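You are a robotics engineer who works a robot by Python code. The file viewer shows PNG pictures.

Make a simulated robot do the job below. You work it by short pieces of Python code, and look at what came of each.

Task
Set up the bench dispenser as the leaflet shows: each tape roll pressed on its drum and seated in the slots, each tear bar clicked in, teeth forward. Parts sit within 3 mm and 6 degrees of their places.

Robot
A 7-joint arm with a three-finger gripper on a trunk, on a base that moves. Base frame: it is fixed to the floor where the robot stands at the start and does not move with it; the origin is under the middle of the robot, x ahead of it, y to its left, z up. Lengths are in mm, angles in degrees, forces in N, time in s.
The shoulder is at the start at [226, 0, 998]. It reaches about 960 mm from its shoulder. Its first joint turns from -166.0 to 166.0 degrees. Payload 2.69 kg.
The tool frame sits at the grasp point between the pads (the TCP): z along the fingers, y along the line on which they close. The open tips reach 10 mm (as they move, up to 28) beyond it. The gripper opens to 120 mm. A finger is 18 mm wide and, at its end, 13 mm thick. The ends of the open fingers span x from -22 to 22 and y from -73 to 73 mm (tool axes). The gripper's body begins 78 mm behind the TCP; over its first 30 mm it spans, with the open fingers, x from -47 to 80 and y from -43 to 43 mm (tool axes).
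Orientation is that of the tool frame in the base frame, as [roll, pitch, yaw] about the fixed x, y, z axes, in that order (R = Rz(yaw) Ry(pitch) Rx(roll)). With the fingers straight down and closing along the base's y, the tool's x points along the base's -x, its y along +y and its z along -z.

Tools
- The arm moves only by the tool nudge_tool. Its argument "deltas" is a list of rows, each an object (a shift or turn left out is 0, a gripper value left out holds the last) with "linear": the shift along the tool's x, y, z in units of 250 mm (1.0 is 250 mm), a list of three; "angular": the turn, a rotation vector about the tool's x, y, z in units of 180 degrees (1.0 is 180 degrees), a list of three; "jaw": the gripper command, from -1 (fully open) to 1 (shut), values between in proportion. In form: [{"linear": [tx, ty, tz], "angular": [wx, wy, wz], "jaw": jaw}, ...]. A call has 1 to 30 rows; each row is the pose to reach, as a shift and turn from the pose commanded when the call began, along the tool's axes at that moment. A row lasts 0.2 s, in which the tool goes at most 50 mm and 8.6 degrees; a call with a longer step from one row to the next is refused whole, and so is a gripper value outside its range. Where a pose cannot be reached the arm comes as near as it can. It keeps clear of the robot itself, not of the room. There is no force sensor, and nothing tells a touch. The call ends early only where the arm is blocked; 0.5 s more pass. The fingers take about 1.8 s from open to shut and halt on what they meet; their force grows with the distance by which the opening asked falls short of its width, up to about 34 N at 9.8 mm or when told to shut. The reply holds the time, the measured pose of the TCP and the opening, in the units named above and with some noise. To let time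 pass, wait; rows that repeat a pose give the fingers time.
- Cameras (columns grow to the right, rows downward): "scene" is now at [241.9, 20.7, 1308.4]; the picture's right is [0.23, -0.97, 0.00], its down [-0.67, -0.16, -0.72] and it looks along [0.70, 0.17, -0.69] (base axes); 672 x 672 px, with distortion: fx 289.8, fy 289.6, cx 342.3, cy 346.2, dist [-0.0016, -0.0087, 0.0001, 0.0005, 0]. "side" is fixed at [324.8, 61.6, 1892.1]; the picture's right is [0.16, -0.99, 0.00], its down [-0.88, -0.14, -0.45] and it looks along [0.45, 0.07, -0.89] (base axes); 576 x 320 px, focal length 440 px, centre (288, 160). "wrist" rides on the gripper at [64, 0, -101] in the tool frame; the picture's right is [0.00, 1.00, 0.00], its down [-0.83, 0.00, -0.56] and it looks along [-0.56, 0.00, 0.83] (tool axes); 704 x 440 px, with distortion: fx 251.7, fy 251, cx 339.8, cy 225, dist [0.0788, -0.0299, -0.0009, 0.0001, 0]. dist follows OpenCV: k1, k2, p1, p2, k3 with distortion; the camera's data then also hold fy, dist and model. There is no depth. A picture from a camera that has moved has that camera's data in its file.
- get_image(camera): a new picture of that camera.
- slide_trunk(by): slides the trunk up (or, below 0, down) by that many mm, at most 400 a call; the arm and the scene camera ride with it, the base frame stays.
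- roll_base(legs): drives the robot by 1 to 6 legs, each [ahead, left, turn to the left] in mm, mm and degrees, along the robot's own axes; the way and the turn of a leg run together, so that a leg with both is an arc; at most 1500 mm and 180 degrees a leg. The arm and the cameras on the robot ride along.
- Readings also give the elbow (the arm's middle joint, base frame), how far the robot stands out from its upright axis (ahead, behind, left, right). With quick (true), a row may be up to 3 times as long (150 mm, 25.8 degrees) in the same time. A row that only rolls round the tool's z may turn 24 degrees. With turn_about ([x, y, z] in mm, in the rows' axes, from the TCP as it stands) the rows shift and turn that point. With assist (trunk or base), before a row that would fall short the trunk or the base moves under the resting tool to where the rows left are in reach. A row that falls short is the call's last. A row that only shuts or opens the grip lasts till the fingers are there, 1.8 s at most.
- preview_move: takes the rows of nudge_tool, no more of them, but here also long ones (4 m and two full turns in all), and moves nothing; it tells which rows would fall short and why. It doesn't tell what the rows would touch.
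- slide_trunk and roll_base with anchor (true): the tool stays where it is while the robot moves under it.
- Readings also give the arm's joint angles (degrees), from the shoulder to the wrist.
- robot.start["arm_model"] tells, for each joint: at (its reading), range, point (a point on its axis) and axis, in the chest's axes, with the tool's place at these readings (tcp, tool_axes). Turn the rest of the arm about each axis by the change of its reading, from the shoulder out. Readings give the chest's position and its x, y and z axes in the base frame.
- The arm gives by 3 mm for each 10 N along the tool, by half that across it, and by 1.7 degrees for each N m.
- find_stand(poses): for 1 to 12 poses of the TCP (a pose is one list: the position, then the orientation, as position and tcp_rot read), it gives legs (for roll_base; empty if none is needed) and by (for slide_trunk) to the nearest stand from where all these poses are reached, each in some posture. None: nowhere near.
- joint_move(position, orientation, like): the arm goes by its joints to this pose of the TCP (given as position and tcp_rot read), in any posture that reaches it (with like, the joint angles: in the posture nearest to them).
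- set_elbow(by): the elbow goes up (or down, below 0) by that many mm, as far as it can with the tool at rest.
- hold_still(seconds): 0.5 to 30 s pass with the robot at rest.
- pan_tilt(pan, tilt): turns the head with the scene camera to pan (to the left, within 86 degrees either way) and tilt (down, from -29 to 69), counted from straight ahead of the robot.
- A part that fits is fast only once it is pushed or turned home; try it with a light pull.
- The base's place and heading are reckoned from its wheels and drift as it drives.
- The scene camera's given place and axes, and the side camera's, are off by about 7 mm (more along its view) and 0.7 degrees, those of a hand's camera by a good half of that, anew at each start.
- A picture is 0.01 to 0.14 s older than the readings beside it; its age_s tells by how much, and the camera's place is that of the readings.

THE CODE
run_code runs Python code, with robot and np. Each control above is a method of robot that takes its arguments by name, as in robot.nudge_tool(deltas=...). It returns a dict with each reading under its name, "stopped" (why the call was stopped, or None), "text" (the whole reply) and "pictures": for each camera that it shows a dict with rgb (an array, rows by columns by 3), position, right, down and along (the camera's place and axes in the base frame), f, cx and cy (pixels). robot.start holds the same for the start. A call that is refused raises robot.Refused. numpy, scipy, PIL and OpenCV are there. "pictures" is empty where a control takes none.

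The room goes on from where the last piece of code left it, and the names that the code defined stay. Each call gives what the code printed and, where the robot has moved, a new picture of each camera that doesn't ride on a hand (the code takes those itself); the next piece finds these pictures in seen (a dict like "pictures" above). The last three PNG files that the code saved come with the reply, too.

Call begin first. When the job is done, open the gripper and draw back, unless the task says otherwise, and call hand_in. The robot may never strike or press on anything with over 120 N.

Request:
begin()

```text
The code runs in /workdir/runs/start0.
time_s: 0.0
position: [392.0, -305.5, 1050.5]
tcp_rot: [-179.9, 0.0, 180.0]
opening: 120.1
joint angles: [-2.4, 110.8, 55.6, 114.0, 55.0, 109.7, 55.6]
elbow: [557.1, -17.7, 1144.5]
trunk travel left (down, up): [-575.0, 38.0]
robot x, y, heading: [-0.2, 0.1, 0.1]
stands out: [632.0, 306.0, 306.0, 387.0]
chest position: [125.4, -1.3, 999.4]
chest axes: [[1.0, 0.0, 0.0], [0.0, 1.0, 0.0], [0.0, 0.0, 1.0]]
head pan, tilt: [13.5, 43.6]
at 0 s; pictures: scene, side
```

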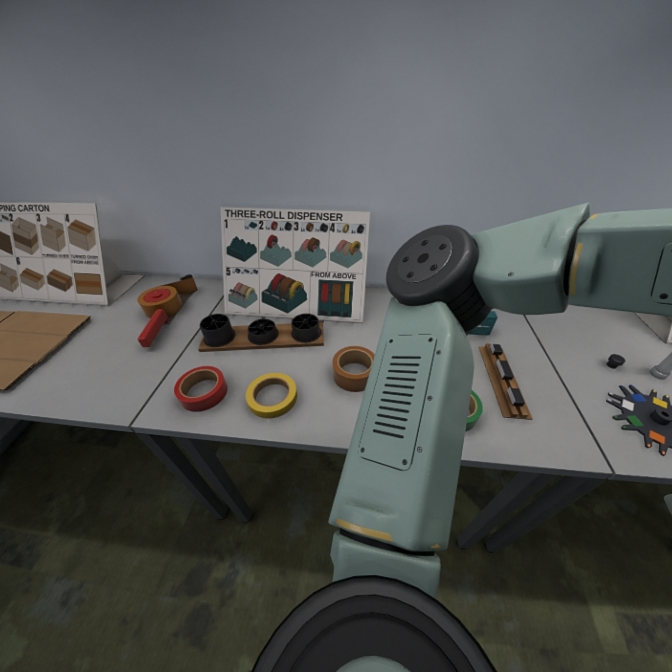

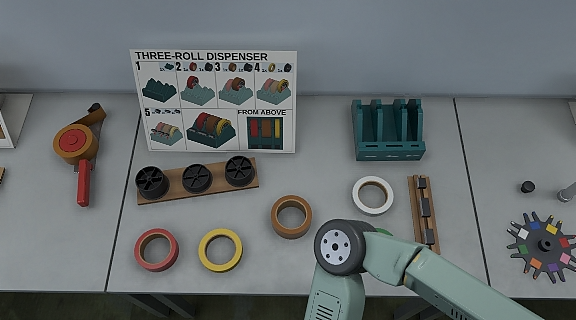

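```python
from PIL import Image
import cv2, json
print(robot.start.keys())
print(robot.start['arm_model'])
for k,p in robot.start['pictures'].items():
    print(k,{a:b for a,b in p.items() if a!='rgb'})
def save(p,name,box=None,s=1):
    im=Image.fromarray(p['rgb'] if isinstance(p,dict) else p)
    if box: im=im.crop(box)
    if s!=1: im=im.resize((int(im.width*s),int(im.height*s)),Image.LANCZOS)
    im.save(name)
P=robot.start['pictures']
save(P['scene'],'a.png',(190,195,390,355),5)
save(P['side'],'b.png',(110,40,470,290),3.5)
r=robot.get_image(camera='wrist')
print(r['text'])
save(r['pictures']['wrist'],'c.png',None,1.5)
```

```text
dict_keys(['stopped', 'text', 'time_s', 'position', 'tcp_rot', 'opening', 'joint angles', 'elbow', 'trunk travel left (down, up)', 'robot x, y, heading', 'stands out', 'chest position', 'chest axes', 'head pan, tilt', 'pictures', 'arm_model'])
{'at': [-2.41, 110.83, 55.57, 114.03, 54.98, 109.71, 55.61], 'range': [[-164.0, 164.0], [-66.0, 124.0], [-147.0, 147.0], [2.0, 147.0], [-164.0, 164.0], [-115.0, 115.0], [-172.0, 172.0]], 'point': [[100.0, 0.0, 100.0], [100.0, 0.0, 0.0], [200.9, 4.2, 38.4], [430.3, -15.2, 146.7], [396.7, -115.3, 204.6], [266.5, -305.4, 287.3], [266.4, -305.4, 217.3]], 'axis': [[0.0, 0.0, -1.0], [0.0421, -0.9991, 0.0], [0.9338, 0.0393, 0.3556], [0.3168, -0.5525, -0.7709], [-0.5321, -0.7764, 0.3378], [0.8249, -0.5653, -0.0002], [-0.0005, -0.0004, -1.0]], 'slides': [False, False, False, False, False, False, False], 'tcp': [266.4, -305.5, 51.9], 'tool_axes': [[-1.0, 0.0007, 0.0005], [0.0007, 1.0, -0.0004], [-0.0005, -0.0004, -1.0]]}
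scene {'position': array([ 241.9,   20.7, 1308.4]), 'right': array([ 0.2341, -0.9722,  0.    ]), 'down': array([-0.6706, -0.1614, -0.7241]), 'along': array([ 0.7039,  0.1695, -0.6897]), 'f': 289.8, 'cx': 342.3, 'cy': 346.2, 'fy': 289.6, 'dist': array([-0.0016, -0.0087,  0.0001,  0.0005,  0.    ]), 'model': 'radial', 'age_s': 0.048}
wrist {'position': array([ 328.7, -306.1, 1150.4]), 'right': array([-5.1e-03,  1.0e+00, -5.0e-04]), 'down': array([0.8307, 0.0045, 0.5567]), 'along': array([ 0.5567,  0.0025, -0.8307]), 'f': 251.7, 'cx': 339.8, 'cy': 225.0, 'fy': 251.0, 'dist': array([ 0.0788, -0.0299, -0.0009,  0.0001,  0.    ]), 'model': 'radial', 'age_s': 0.038}
side {'position': array([ 324.8,   61.6, 1892.1]), 'right': array([ 0.1556, -0.9878,  0.    ]), 'down': array([-0.8809, -0.1388, -0.4524]), 'along': array([ 0.4469,  0.0704, -0.8918]), 'f': 439.6, 'cx': 288.0, 'cy': 160.0, 'age_s': 0.03}
taken
at 0 s; pictures: a.png, b.png, c.png
```

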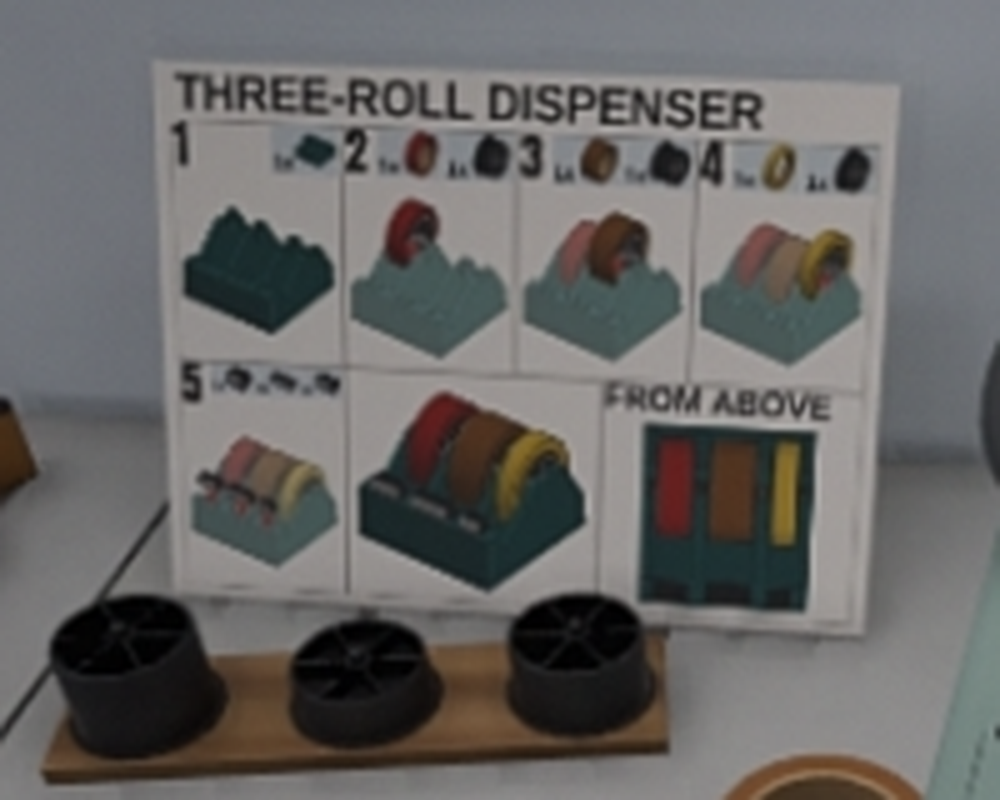

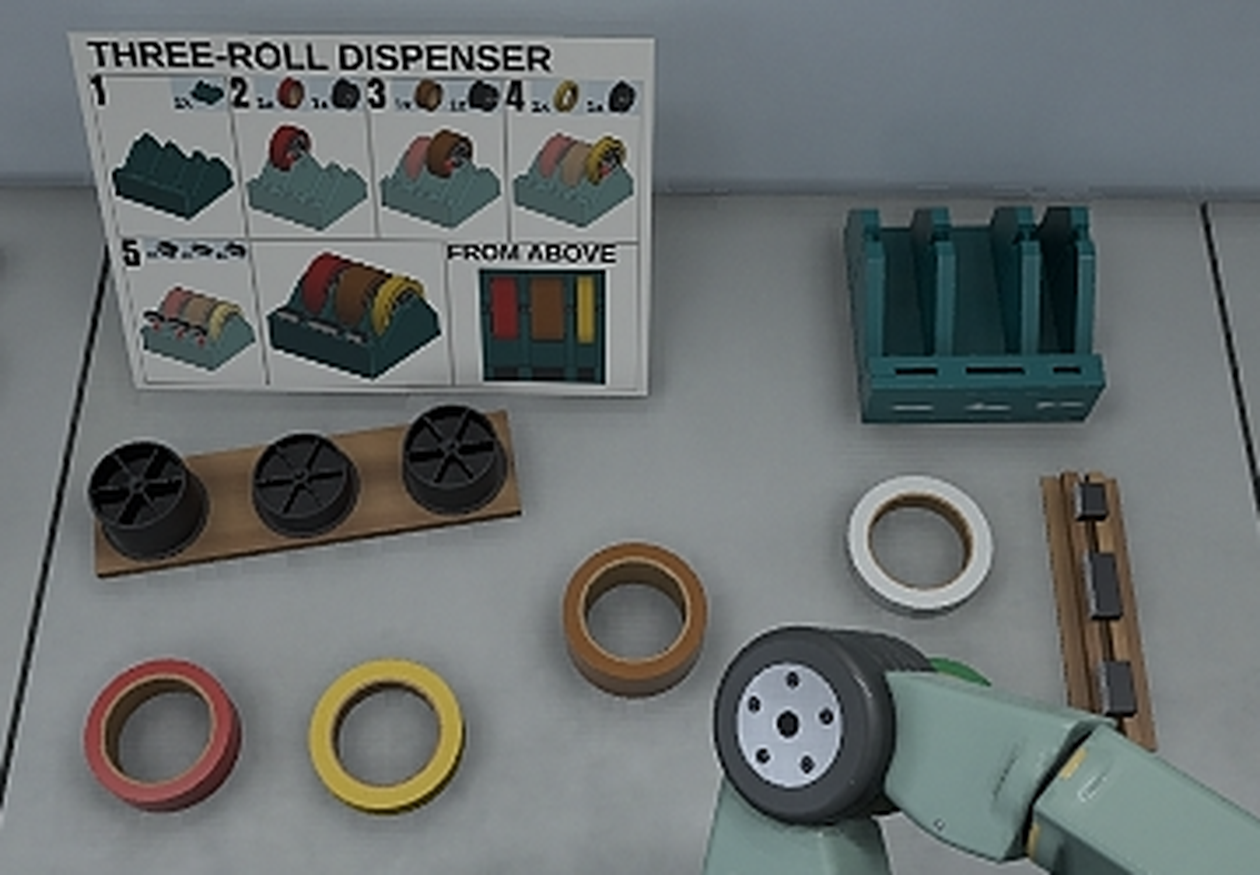

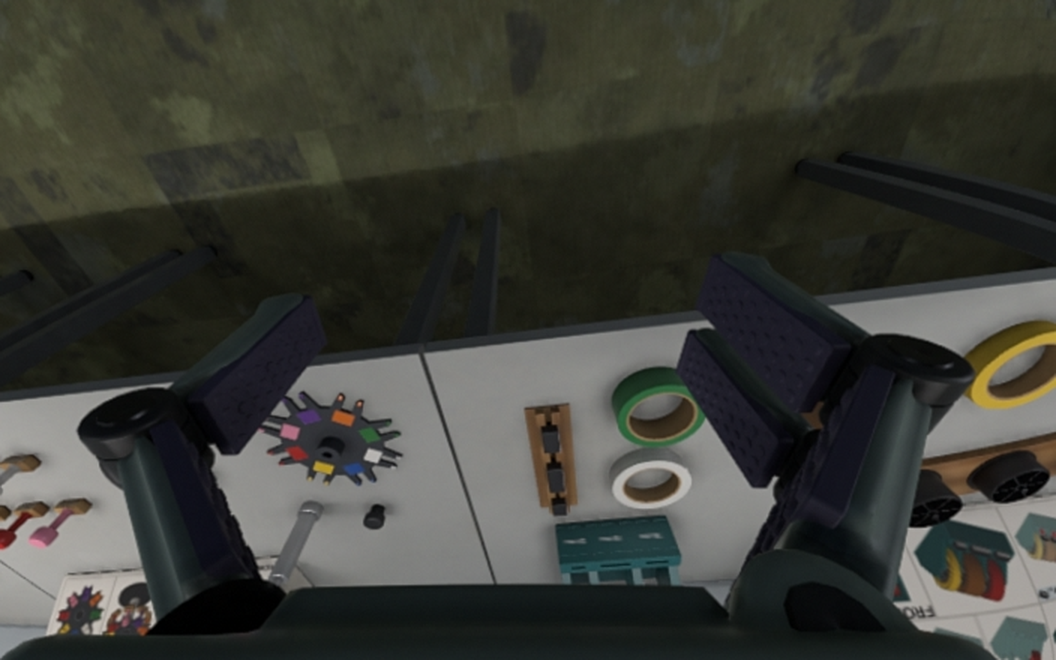

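```python
from scipy.spatial.transform import Rotation as Rot
from scipy.optimize import least_squares
np.set_printoptions(precision=2,suppress=True,linewidth=160)
def Kd(p):
    K=np.array([[p['f'],0,p['cx']],[0,p.get('fy',p['f']),p['cy']],[0,0,1.]])
    return K,np.array(p.get('dist',np.zeros(5)),float)
def camR(p):
    M=np.array([p['right'],p['down'],p['along']],float).T
    u,s,vt=np.linalg.svd(M); return u@vt
def ray(p,uv):
    K,d=Kd(p)
    n=cv2.undistortPointsIter(np.array(uv,float).reshape(-1,1,2),K,d,None,None,(cv2.TERM_CRITERIA_COUNT|cv2.TERM_CRITERIA_EPS,50,1e-9)).reshape(-1,2)
    v=np.c_[n,np.ones(len(n))]@camR(p).T
    v/=np.linalg.norm(v,axis=1)[:,None]
    return v if np.ndim(uv)>1 else v[0]
def proj(p,X):
    K,d=Kd(p)
    Xc=(np.array(X,float).reshape(-1,3)-p['position'])@camR(p)
    uv=cv2.projectPoints(Xc,np.zeros(3),np.zeros(3),K,d)[0].reshape(-1,2)
    return uv if np.ndim(X)>1 else uv[0]
def onz(p,uv,z):
    v=ray(p,uv); o=np.array(p['position'])
    if v.ndim==1: return o+v*(z-o[2])/v[2]
    return o+v*((z-o[2])/v[:,2])[:,None]
def tri(obs):
    A=np.zeros((3,3));b=np.zeros(3)
    for p,uv in obs:
        v=ray(p,uv);M=np.eye(3)-np.outer(v,v);A+=M;b+=M@p['position']
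    X=np.linalg.solve(A,b)
    return X,[np.round(proj(p,X)-uv,1) for p,uv in obs]
S,D,W=P['scene'],P['side'],P['wrist']
print('table corner',tri([(S,(133,427)),(D,(105,291))]))
print('board corner',tri([(S,(199,349)),(D,(138,203))]))
print('board corner',tri([(S,(324,343)),(D,(259,186))]))
print('bar rack',tri([(S,(533,417)),(D,(440,254)),(W,(350,271))]))
print('leaflet TL',tri([(S,(221,207)),(D,(129.5,49))]))
print('leaflet TR',tri([(S,(370,212)),(D,(297,51))]))
print('leaflet BR',tri([(S,(363,322)),(D,(295.5,153))]))
print('red',tri([(S,(199,383)),(D,(156,248))]))
print('yellow',tri([(S,(270,391)),(D,(220,248))]))
```

```text
table corner (array([462.29, 556.91, 733.57]), [array([-1.4,  0.8]), array([ 0.9, -0.9])])
board corner (array([699.92, 536.88, 757.22]), [array([-1.2,  0.4]), array([ 1. , -0.6])])
board corner (array([800.58, 213.25, 759.86]), [array([-2. ,  0.1]), array([ 2. , -0.3])])
bar rack (array([ 670.4 , -282.53,  788.13]), [array([-3. , -5.2]), array([3.3, 1.7]), array([ 1.1, -3.9])])
leaflet TL (array([1011.81,  571.31, 1024.99]), [array([-2.2,  0.2]), array([ 2.3, -0.7])])
leaflet TR (array([1068.96,  148.63, 1025.68]), [array([-2.6, -0. ]), array([ 2.8, -0. ])])
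leaflet BR (array([920.5 , 126.6 , 757.61]), [array([-2.2, -0.1]), array([ 2.3, -0. ])])
red (array([577.61, 443.2 , 785.3 ]), [array([-0.4,  0.2]), array([ 0.3, -0.2])])
yellow (array([608.54, 284.63, 764.56]), [array([-0.7,  0.2]), array([ 0.5, -0.2])])
at 0 s; pictures: none, as the robot has not moved
```

```python
import time
for n,uv,z in [('disp FL',(357,160),750),('disp FR',(421,160),750),('disp slot L',(359,105),860),('disp slot R',(419,105),860),('brown',(291,214),798),('drum1',(150,179),810),('drum2',(196,177),790),('drum3',(239,167),800),('edge',(110,292),750),('edge',(500,296),750),('wall',(320,94),750),('bar1',(421,182),775),('bar3',(429,236),775)]:
    print(n,onz(D,uv,z))
last=dict(robot.start)
def upd(r):
    for k in r:
        if k not in('pictures',): last[k]=r[k]
    if r.get('stopped'): print('STOPPED:',r['stopped'])
    return r
def RM(rpy): return Rot.from_euler('xyz',rpy,degrees=True).as_matrix()
def RPY(R): return Rot.from_matrix(R).as_euler('xyz',degrees=True)
def pose(): return np.array(last['position'],float),RM(last['tcp_rot'])
def Rz(a): return Rot.from_euler('z',a,degrees=True).as_matrix()
def Ry(a): return Rot.from_euler('y',a,degrees=True).as_matrix()
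def Rx(a): return Rot.from_euler('x',a,degrees=True).as_matrix()
DOWN=np.diag([-1.,1,-1])
def row(p0,R0,p,R,jaw=None):
    d={'linear':list(R0.T@(p-p0)/250),'angular':list(Rot.from_matrix(R0.T@R).as_rotvec()/np.pi)}
    if jaw is not None: d['jaw']=float(jaw)
    return d
def prev(way):
    p0,R0=pose()
    r=robot.preview_move(deltas=[row(p0,R0,np.array(p,float),R) for p,R in way]); print(r['text']); return r
print(robot.find_stand(poses=[[1020,-110,860,180,0,189],[577,443,780,180,0,189],[750,470,800,180,0,189],[670,-280,780,180,0,189]])['text'])
```

```text
disp FL [928.42 -46.81 750.  ]
disp FR [ 957.43 -230.98  750.  ]
disp slot L [1044.33  -27.1   860.  ]
disp slot R [1070.57 -193.71  860.  ]
brown [717.17 115.43 798.  ]
drum1 [752.22 506.26 810.  ]
drum2 [785.7  390.98 790.  ]
drum3 [829.58 278.19 800.  ]
edge [457.46 538.05 750.  ]
edge [ 600.89 -435.32  750.  ]
wall [1143.37   88.4   750.  ]
bar1 [ 874.41 -225.98  775.  ]
bar3 [ 721.56 -249.84  775.  ]
legs: [[225.0, 0.0, 0.0]]
by: 0.0
at 0 s; pictures: scene, side
```

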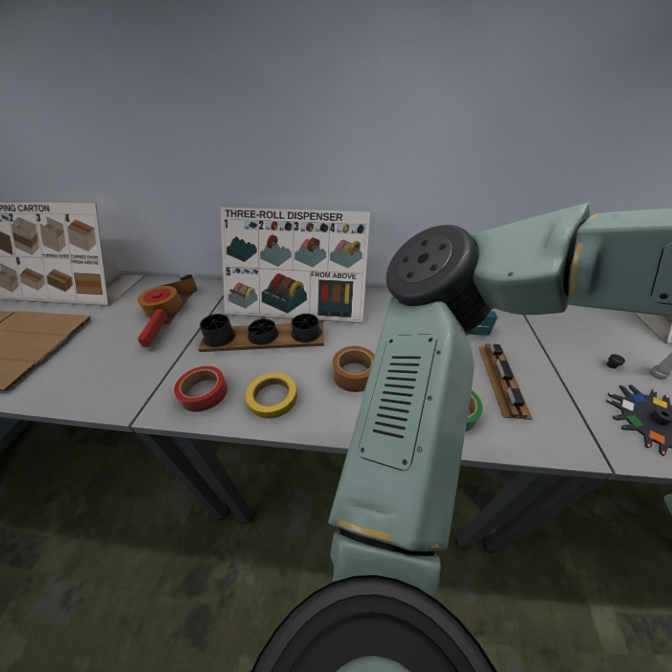

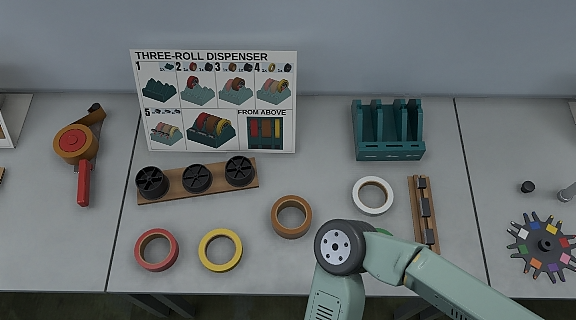

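```python
r=upd(robot.roll_base(legs=[[0,0,9],[200,0,0]]))
print(r['text'])
```

```text
time_s: 2.5
position: [629.7, -210.0, 1050.8]
tcp_rot: [179.9, 0.0, -171.1]
opening: 120.1
joint angles: [-2.4, 110.8, 55.6, 114.0, 55.0, 109.7, 55.6]
elbow: [747.4, 103.7, 1145.4]
trunk travel left (down, up): [-575.0, 38.0]
robot x, y, heading: [195.5, 34.6, 8.7]
stands out: [632.0, 306.0, 306.0, 387.0]
chest position: [319.9, 49.9, 997.3]
chest axes: [[0.988, 0.1545, -0.0002], [-0.1545, 0.988, 0.0], [0.0002, 0.0, 1.0]]
head pan, tilt: [13.5, 43.6]
at 3 s; pictures: scene, side
```

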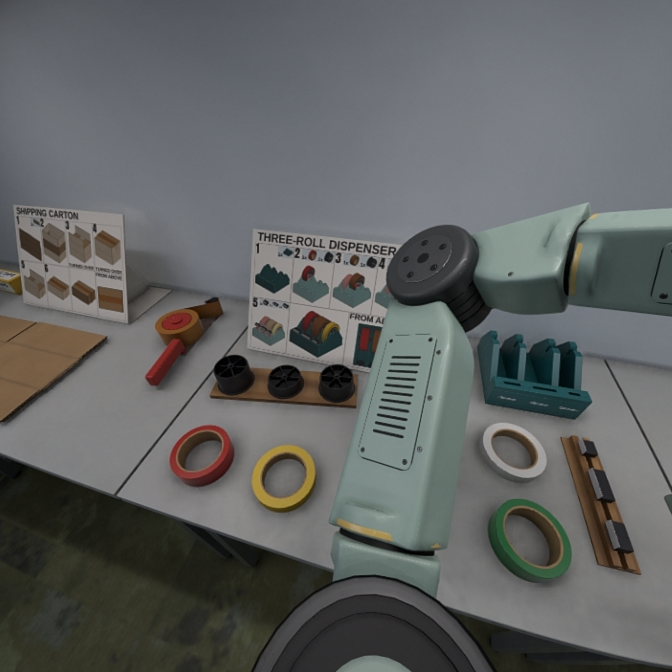

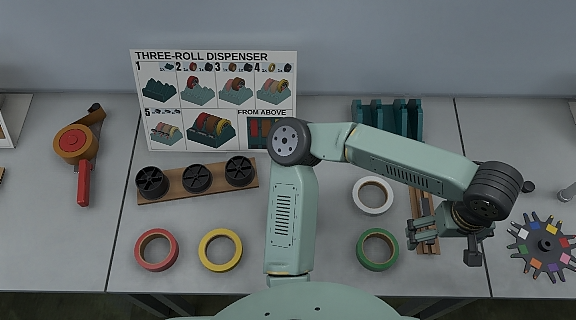

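```python
import pickle
T=Rz(9.0)   # table frame -> base frame
def pose(): return T.T@np.array(last['position'],float),T.T@RM(last['tcp_rot'])
def conv(p):
    q=dict(p)
    for k in('position','right','down','along'): q[k]=T.T@np.array(p[k],float)
    return q
IM={}
def pic(name=None,cam='wrist',s=1.5,show=True,flip=False):
    r=upd(robot.get_image(camera=cam)); p=conv(r['pictures'][cam]); p['tcp']=pose(); p['opening']=last['opening']
    if name:
        IM[name]=p
        if show: save(p['rgb'][::-1,::-1] if flip else p,name+'.png',None,s)
    return p
def st():
    p,R=pose(); print('t',last['time_s'],'pos',p,'rpy',RPY(R),'open',last['opening'],'J',last['joint angles'],'elbow',T.T@np.array(last['elbow']),'chest',T.T@np.array(last['chest position']))
def ang(R0,R1): return np.degrees(np.linalg.norm(Rot.from_matrix(R0.T@R1).as_rotvec()))
def path(p0,R0,way,mm,dg):
    out=[]
    for p,R in way:
        p=np.array(p,float)
        n=int(max(1,np.ceil(np.linalg.norm(p-p0)/mm-1e-6),np.ceil(ang(R0,R)/dg-1e-6)))
        rv=Rot.from_matrix(R0.T@R).as_rotvec()
        for i in range(1,n+1):
            out.append((p0+(p-p0)*i/n,R0@Rot.from_rotvec(rv*i/n).as_matrix()))
        p0,R0=p,R
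    return out
def go(p=None,R=None,jaw=None,mm=30,dg=6,way=None,quiet=False,**kw):
    p0,R0=pose()
    if way is None: way=[(p0 if p is None else np.array(p,float),R0 if R is None else R)]
    pts=path(p0,R0,way,mm,dg)
    while pts:
        ch,pts=pts[:30],pts[30:]
        p0,R0=pose()
        r=upd(robot.nudge_tool(deltas=[row(p0,R0,a,b,jaw) for a,b in ch],**kw))
        if r.get('stopped'): print(r['text']); break
    p1,R1=pose()
    if not quiet: print('err',p1-way[-1][0],round(ang(R1,way[-1][1]),2),end=' | '); st()
    return r
def grip(j,n=1):
    r=upd(robot.nudge_tool(deltas=[{'jaw':float(j)}]*n)); print('opening',last['opening']); return r
def jw(mm): return float(np.clip(1-mm/60,-1,1))
S0,D0=conv(S),conv(D)
st()
prev([([850,-270,1020],DOWN)])
```

```text
t 2.5 pos [ 589.1  -305.92 1050.8 ] rpy [179.9   0.  179.9] open 120.1 J [-2.4, 110.8, 55.6, 114.0, 55.0, 109.7, 55.6] elbow [ 754.42  -14.5  1145.4 ] chest [323.77  -0.76 997.3 ]
every row is in reach
at 3 s; pictures: scene, side
```

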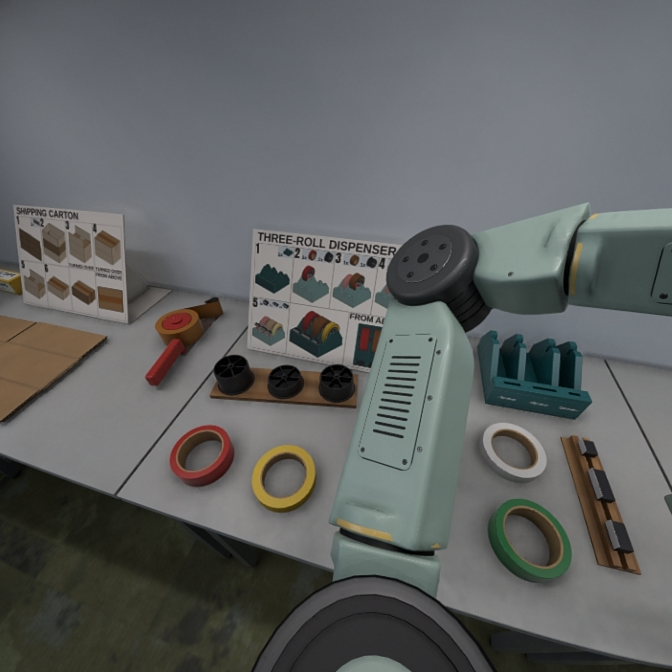

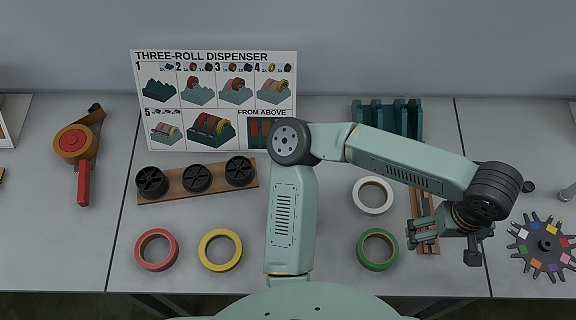

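```python
go([850,-280,950],DOWN)
pic('d1',flip=True,s=2)
go([980,-280,930],DOWN)
pic('d2',flip=True,s=2)
```

```text
err [-1.25 -1.24 -1.6 ] 0.22 | t 5.6 pos [ 848.75 -281.24  948.4 ] rpy [179.9   0.  179.8] open 120.1 J [-15.7, 104.3, 75.6, 94.1, 74.3, 102.8, 98.1] elbow [ 765.2    59.33 1092.9 ] chest [324.28  -0.74 997.1 ]
err [1.66 0.49 0.8 ] 0.44 | t 7.1 pos [ 981.66 -279.51  930.8 ] rpy [-179.7   -0.1 -179.7] open 120.1 J [-7.1, 102.7, 81.7, 65.0, 81.5, 102.5, 119.8] elbow [ 770.56    6.84 1080.4 ] chest [324.18  -0.72 997.1 ]
at 7 s; pictures: scene, side, d1.png, d2.png
```

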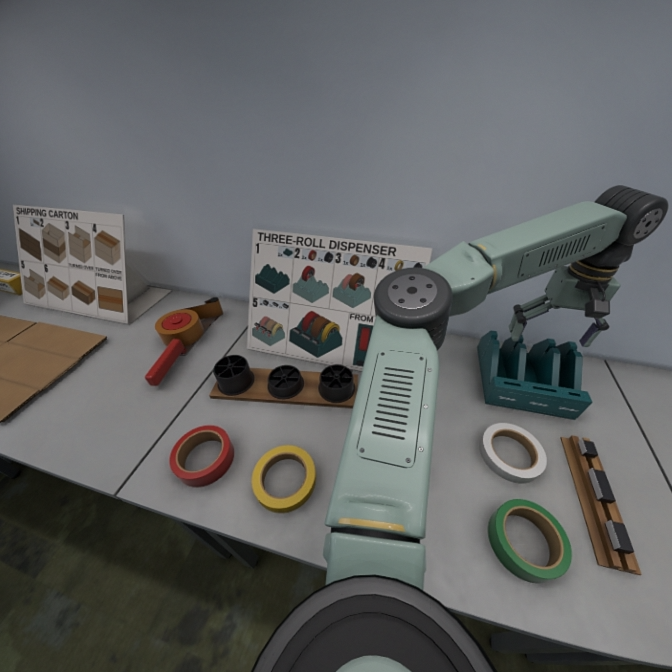

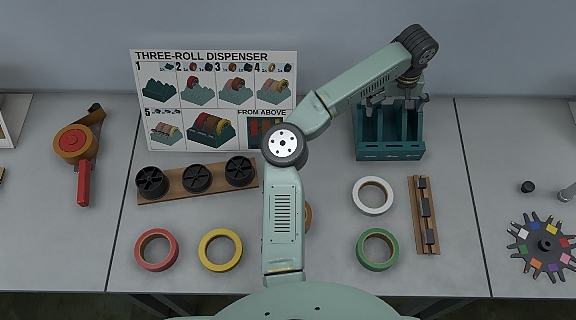

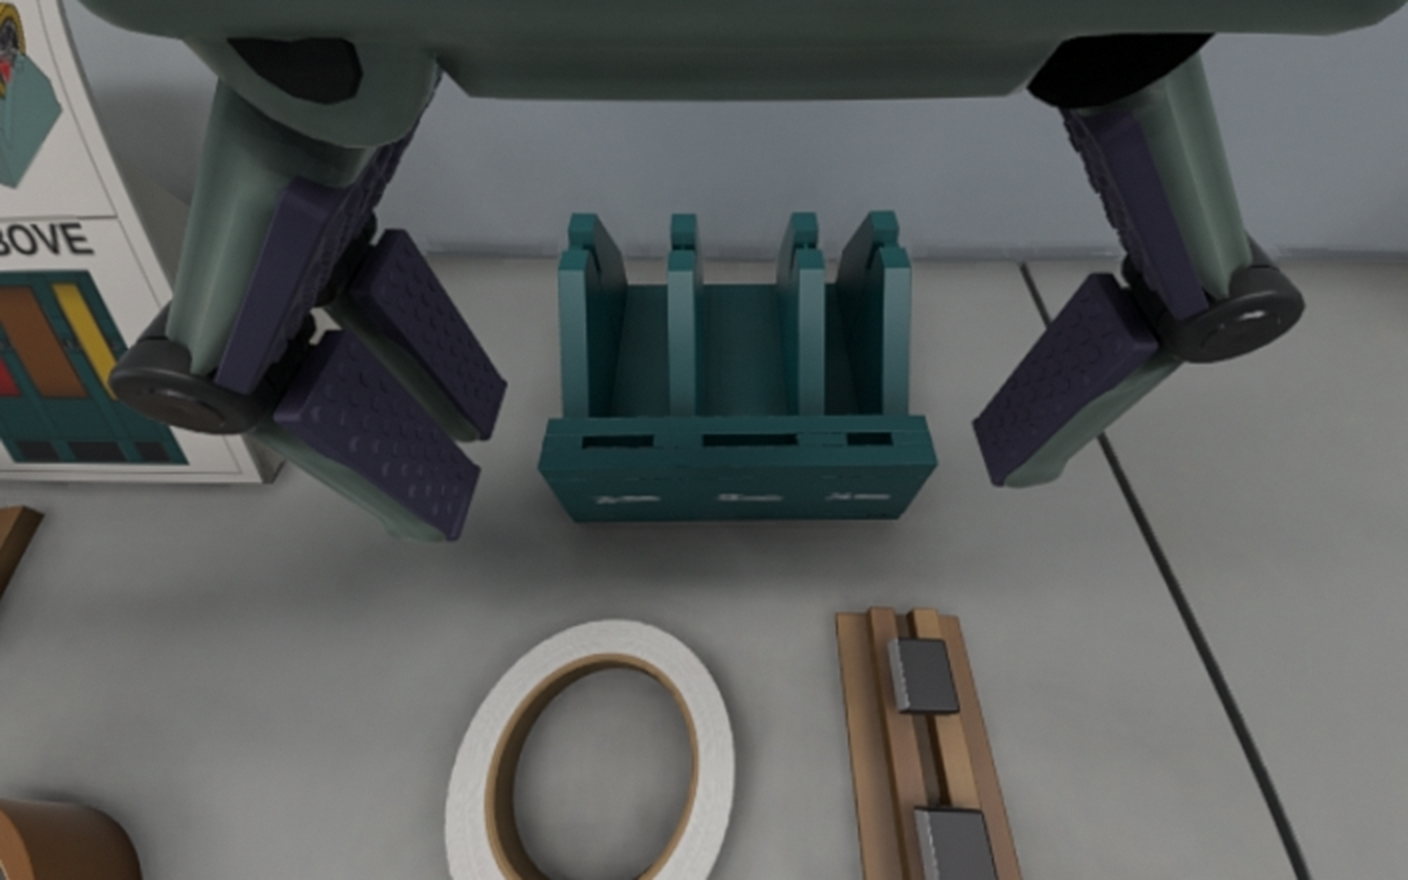

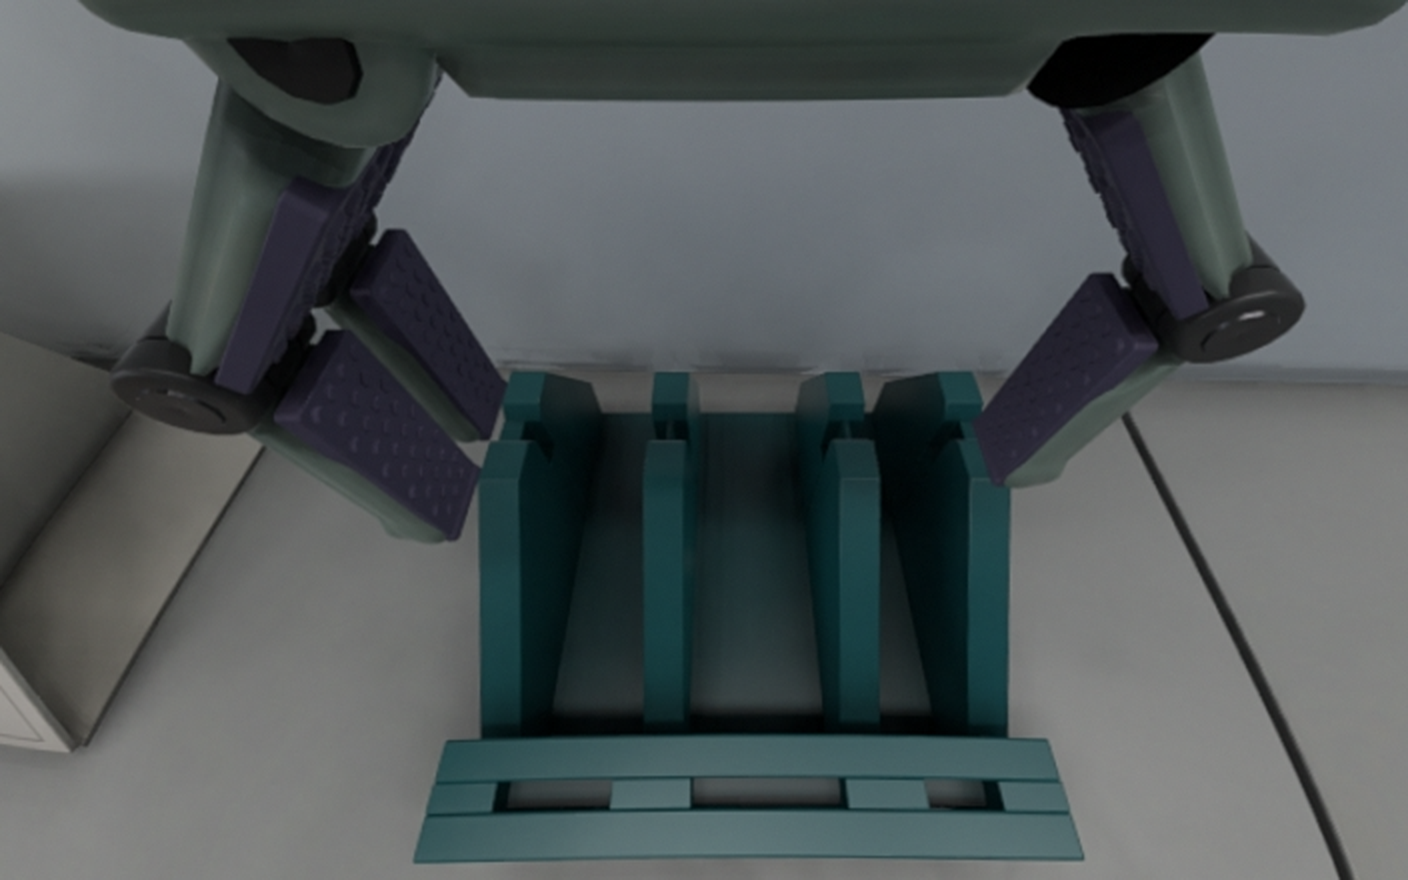

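```python
CAM=np.array([64,0,-101.]); 
def look(target,dist,R):
    al=R@np.array([-0.5567,0,0.8307]); c=np.array(target,float)-al*dist
    return c-R@CAM
RL=Ry(-26)@DOWN
print(RL[:,2])
def leaf(v,h): return np.array([929+156*h,v,757+268*h])
pA=look(leaf(70,0.28),200,RL);print(pA)
go(way=[([850,-200,980],DOWN),([830,0,960],RL),(pA,RL)])
pic('l1',flip=True,s=2)
go(look(leaf(215,0.28),190,RL),RL)
pic('l2',flip=True,s=2)
go(look(leaf(345,0.28),190,RL),RL)
pic('l3',flip=True,s=2)
```

```text
[ 0.44  0.   -0.9 ]
[901.58  70.   869.83]
err [ 0.72  0.21 -0.83] 0.27 | t 11.2 pos [902.29  70.21 869.  ] rpy [179.9  26.  179.7] open 120.1 J [-73.2, 90.6, 76.6, 125.9, 102.4, 84.8, 127.5] elbow [ 560.36  334.05 1010.2 ] chest [324.16  -0.82 997.2 ]
err [-0.19 -0.01  1.59] 0.23 | t 12.7 pos [910.04 214.99 866.4 ] rpy [179.9  26.2 179.9] open 120.1 J [-85.8, 88.3, 75.5, 114.9, 98.0, 81.1, 151.2] elbow [484.09 358.18 990.1 ] chest [323.94  -1.59 990.8 ]
err [-1.12  0.24 -0.31] 0.37 | t 14.1 pos [909.1  345.24 864.5 ] rpy [-179.6   25.9 -179.8] open 120.1 J [-90.2, 87.2, 75.0, 98.5, 93.9, 79.6, 172.1] elbow [459.29 362.01 980.8 ] chest [323.87  -1.38 990.8 ]
at 14 s; pictures: scene, side, l1.png, l2.png, l3.png
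```

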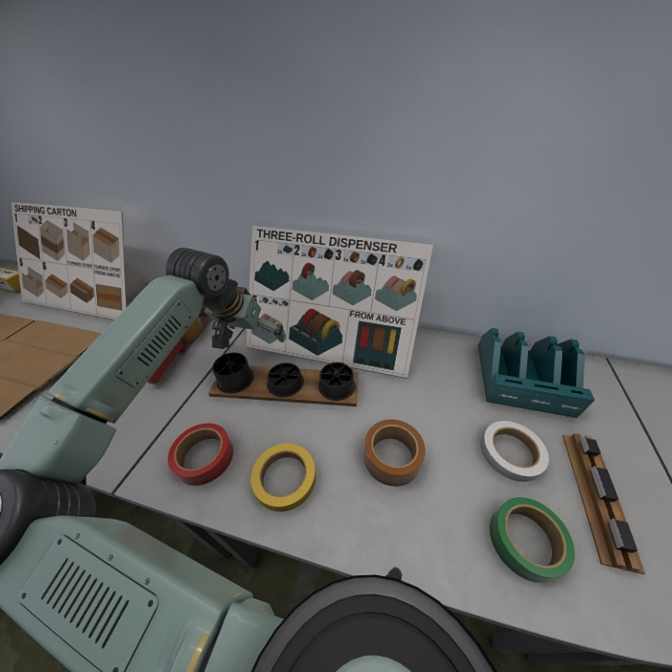

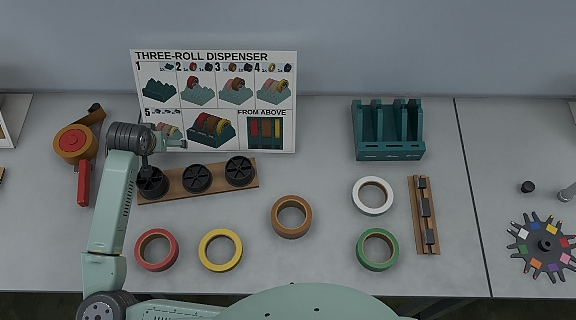

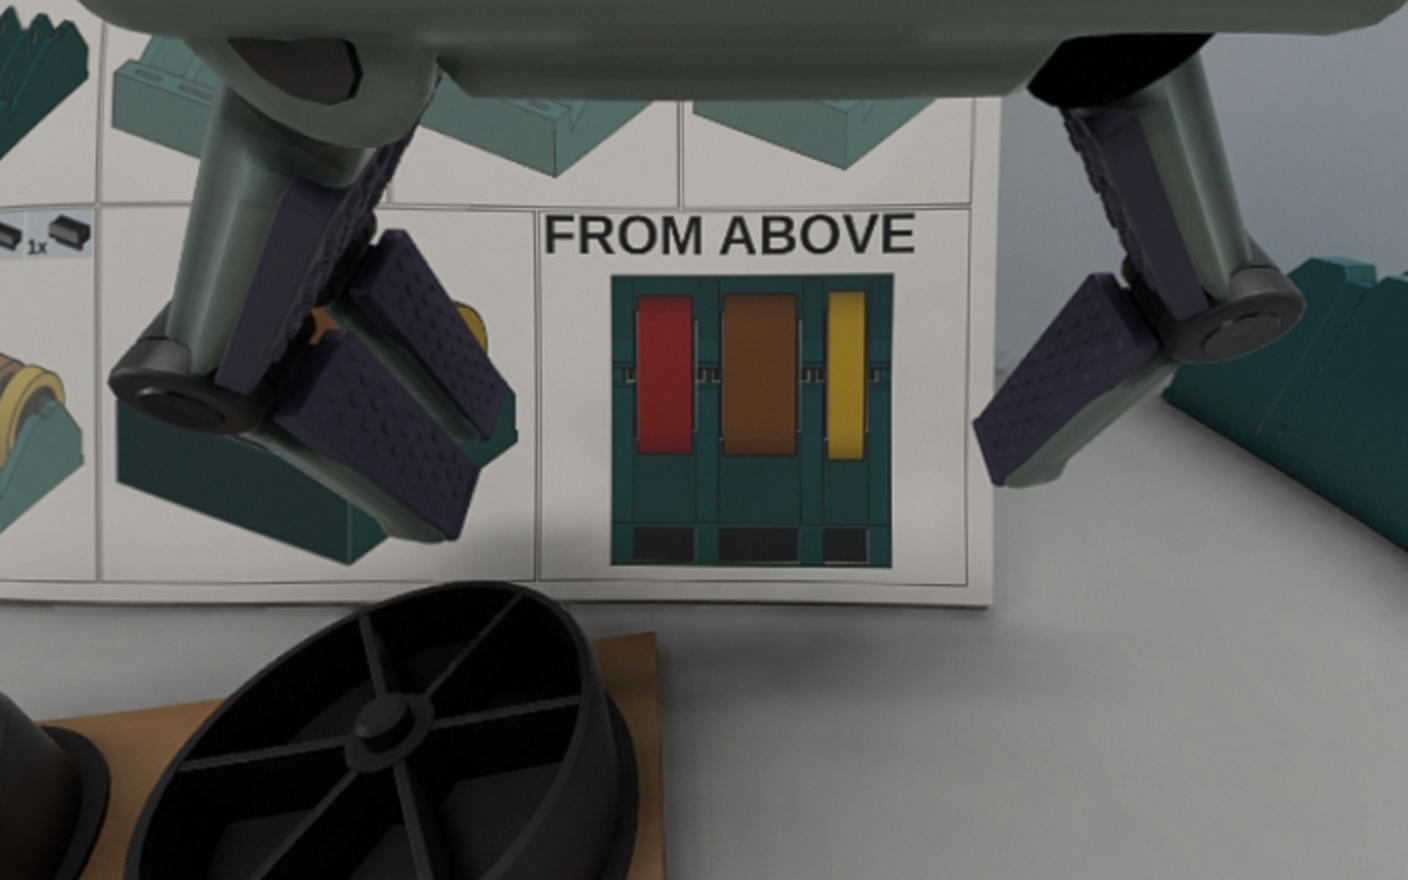

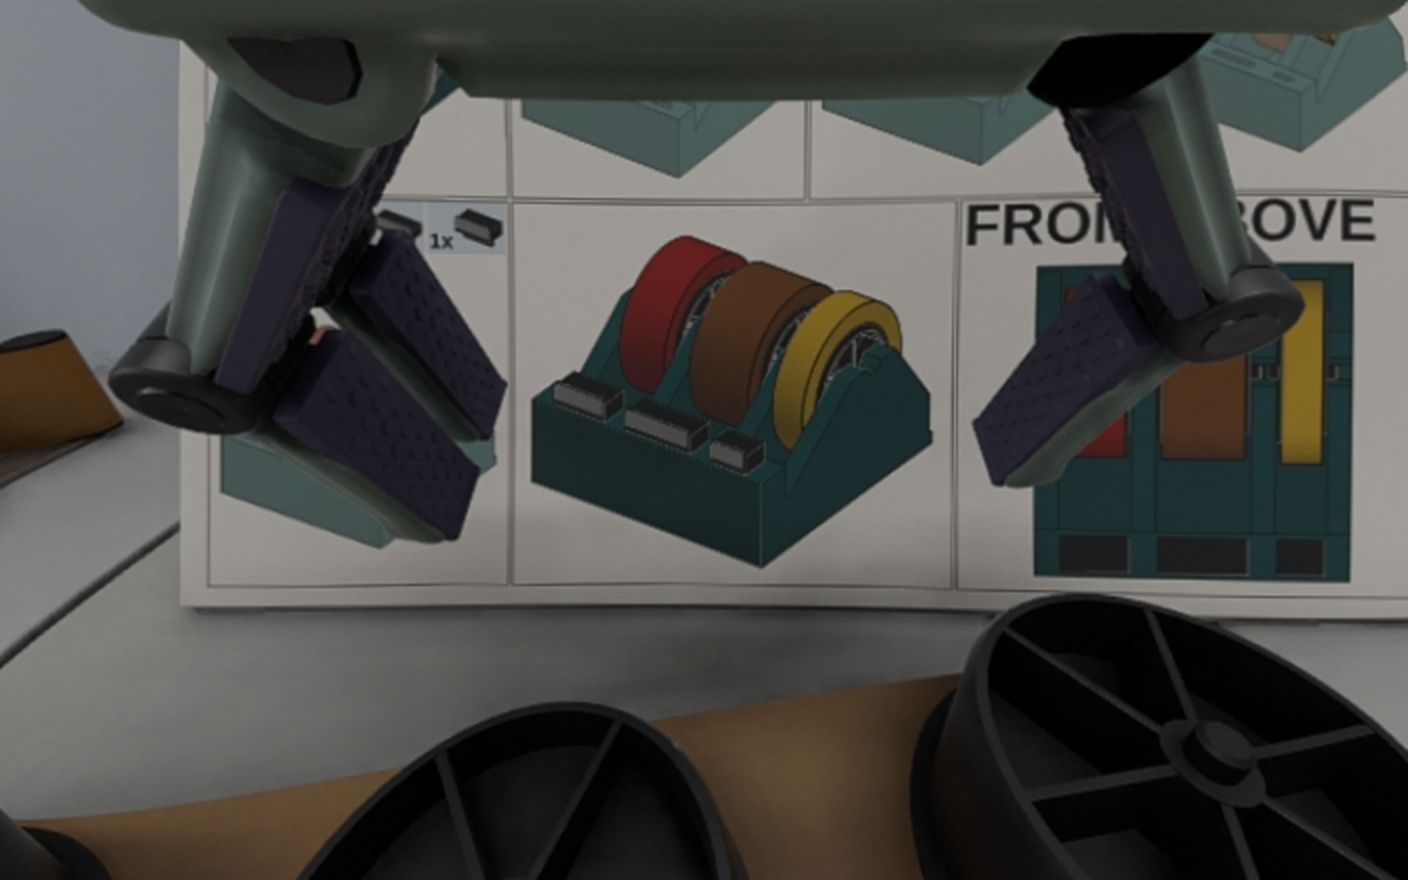

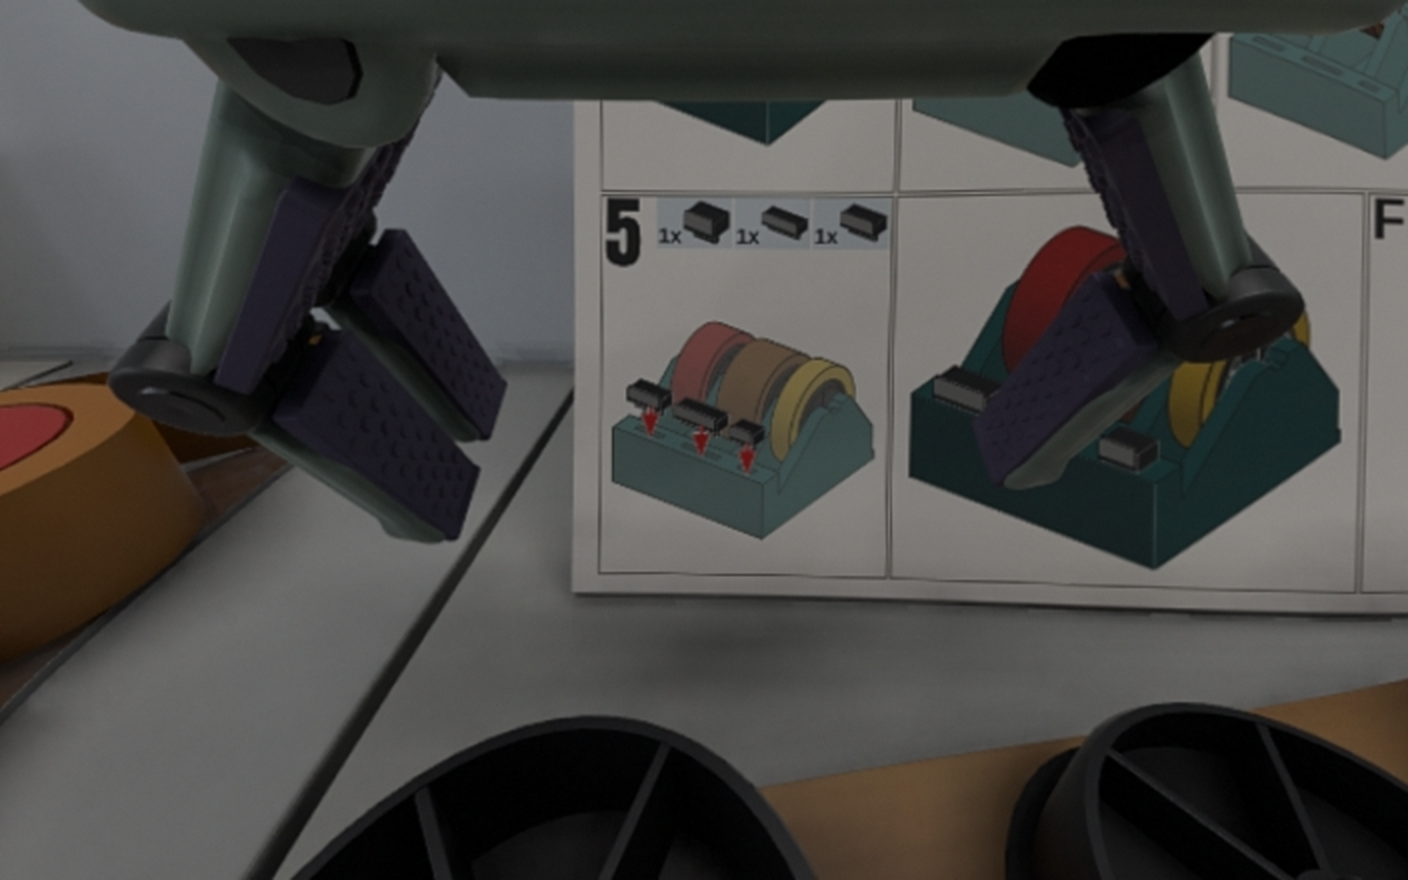

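```python
go(look(leaf(260,0.66),180,RL),RL)
p=pic('l4',show=False); save(p['rgb'][::-1,::-1],'l4.png',(200,40,540,330),3.5)
go(look(leaf(110,0.66),180,RL),RL)
p=pic('l5',show=False); save(p['rgb'][::-1,::-1],'l5.png',(200,40,540,330),3.5)
save(IM['l1']['rgb'][::-1,::-1],'l1.png',(290,125,460,295),6)
```

```text
err [ 0.78 -1.25 -0.72] 0.18 | t 15.6 pos [978.93 258.75 960.9 ] rpy [-179.9   26.  -179.8] open 120.1 J [-75.5, 96.8, 69.9, 91.8, 90.3, 85.1, 162.0] elbow [ 547.42  334.18 1047.3 ] chest [324.47  -0.16 992.3 ]
err [-1.    1.31 -0.22] 0.59 | t 17.1 pos [977.14 111.31 961.4 ] rpy [ 179.5   25.8 -179.9] open 120.1 J [-67.0, 101.0, 71.6, 104.1, 91.5, 85.3, 140.4] elbow [ 592.28  308.65 1071.  ] chest [324.47  -0.16 992.3 ]
at 17 s; pictures: scene, side, l4.png, l5.png, l1.png
```

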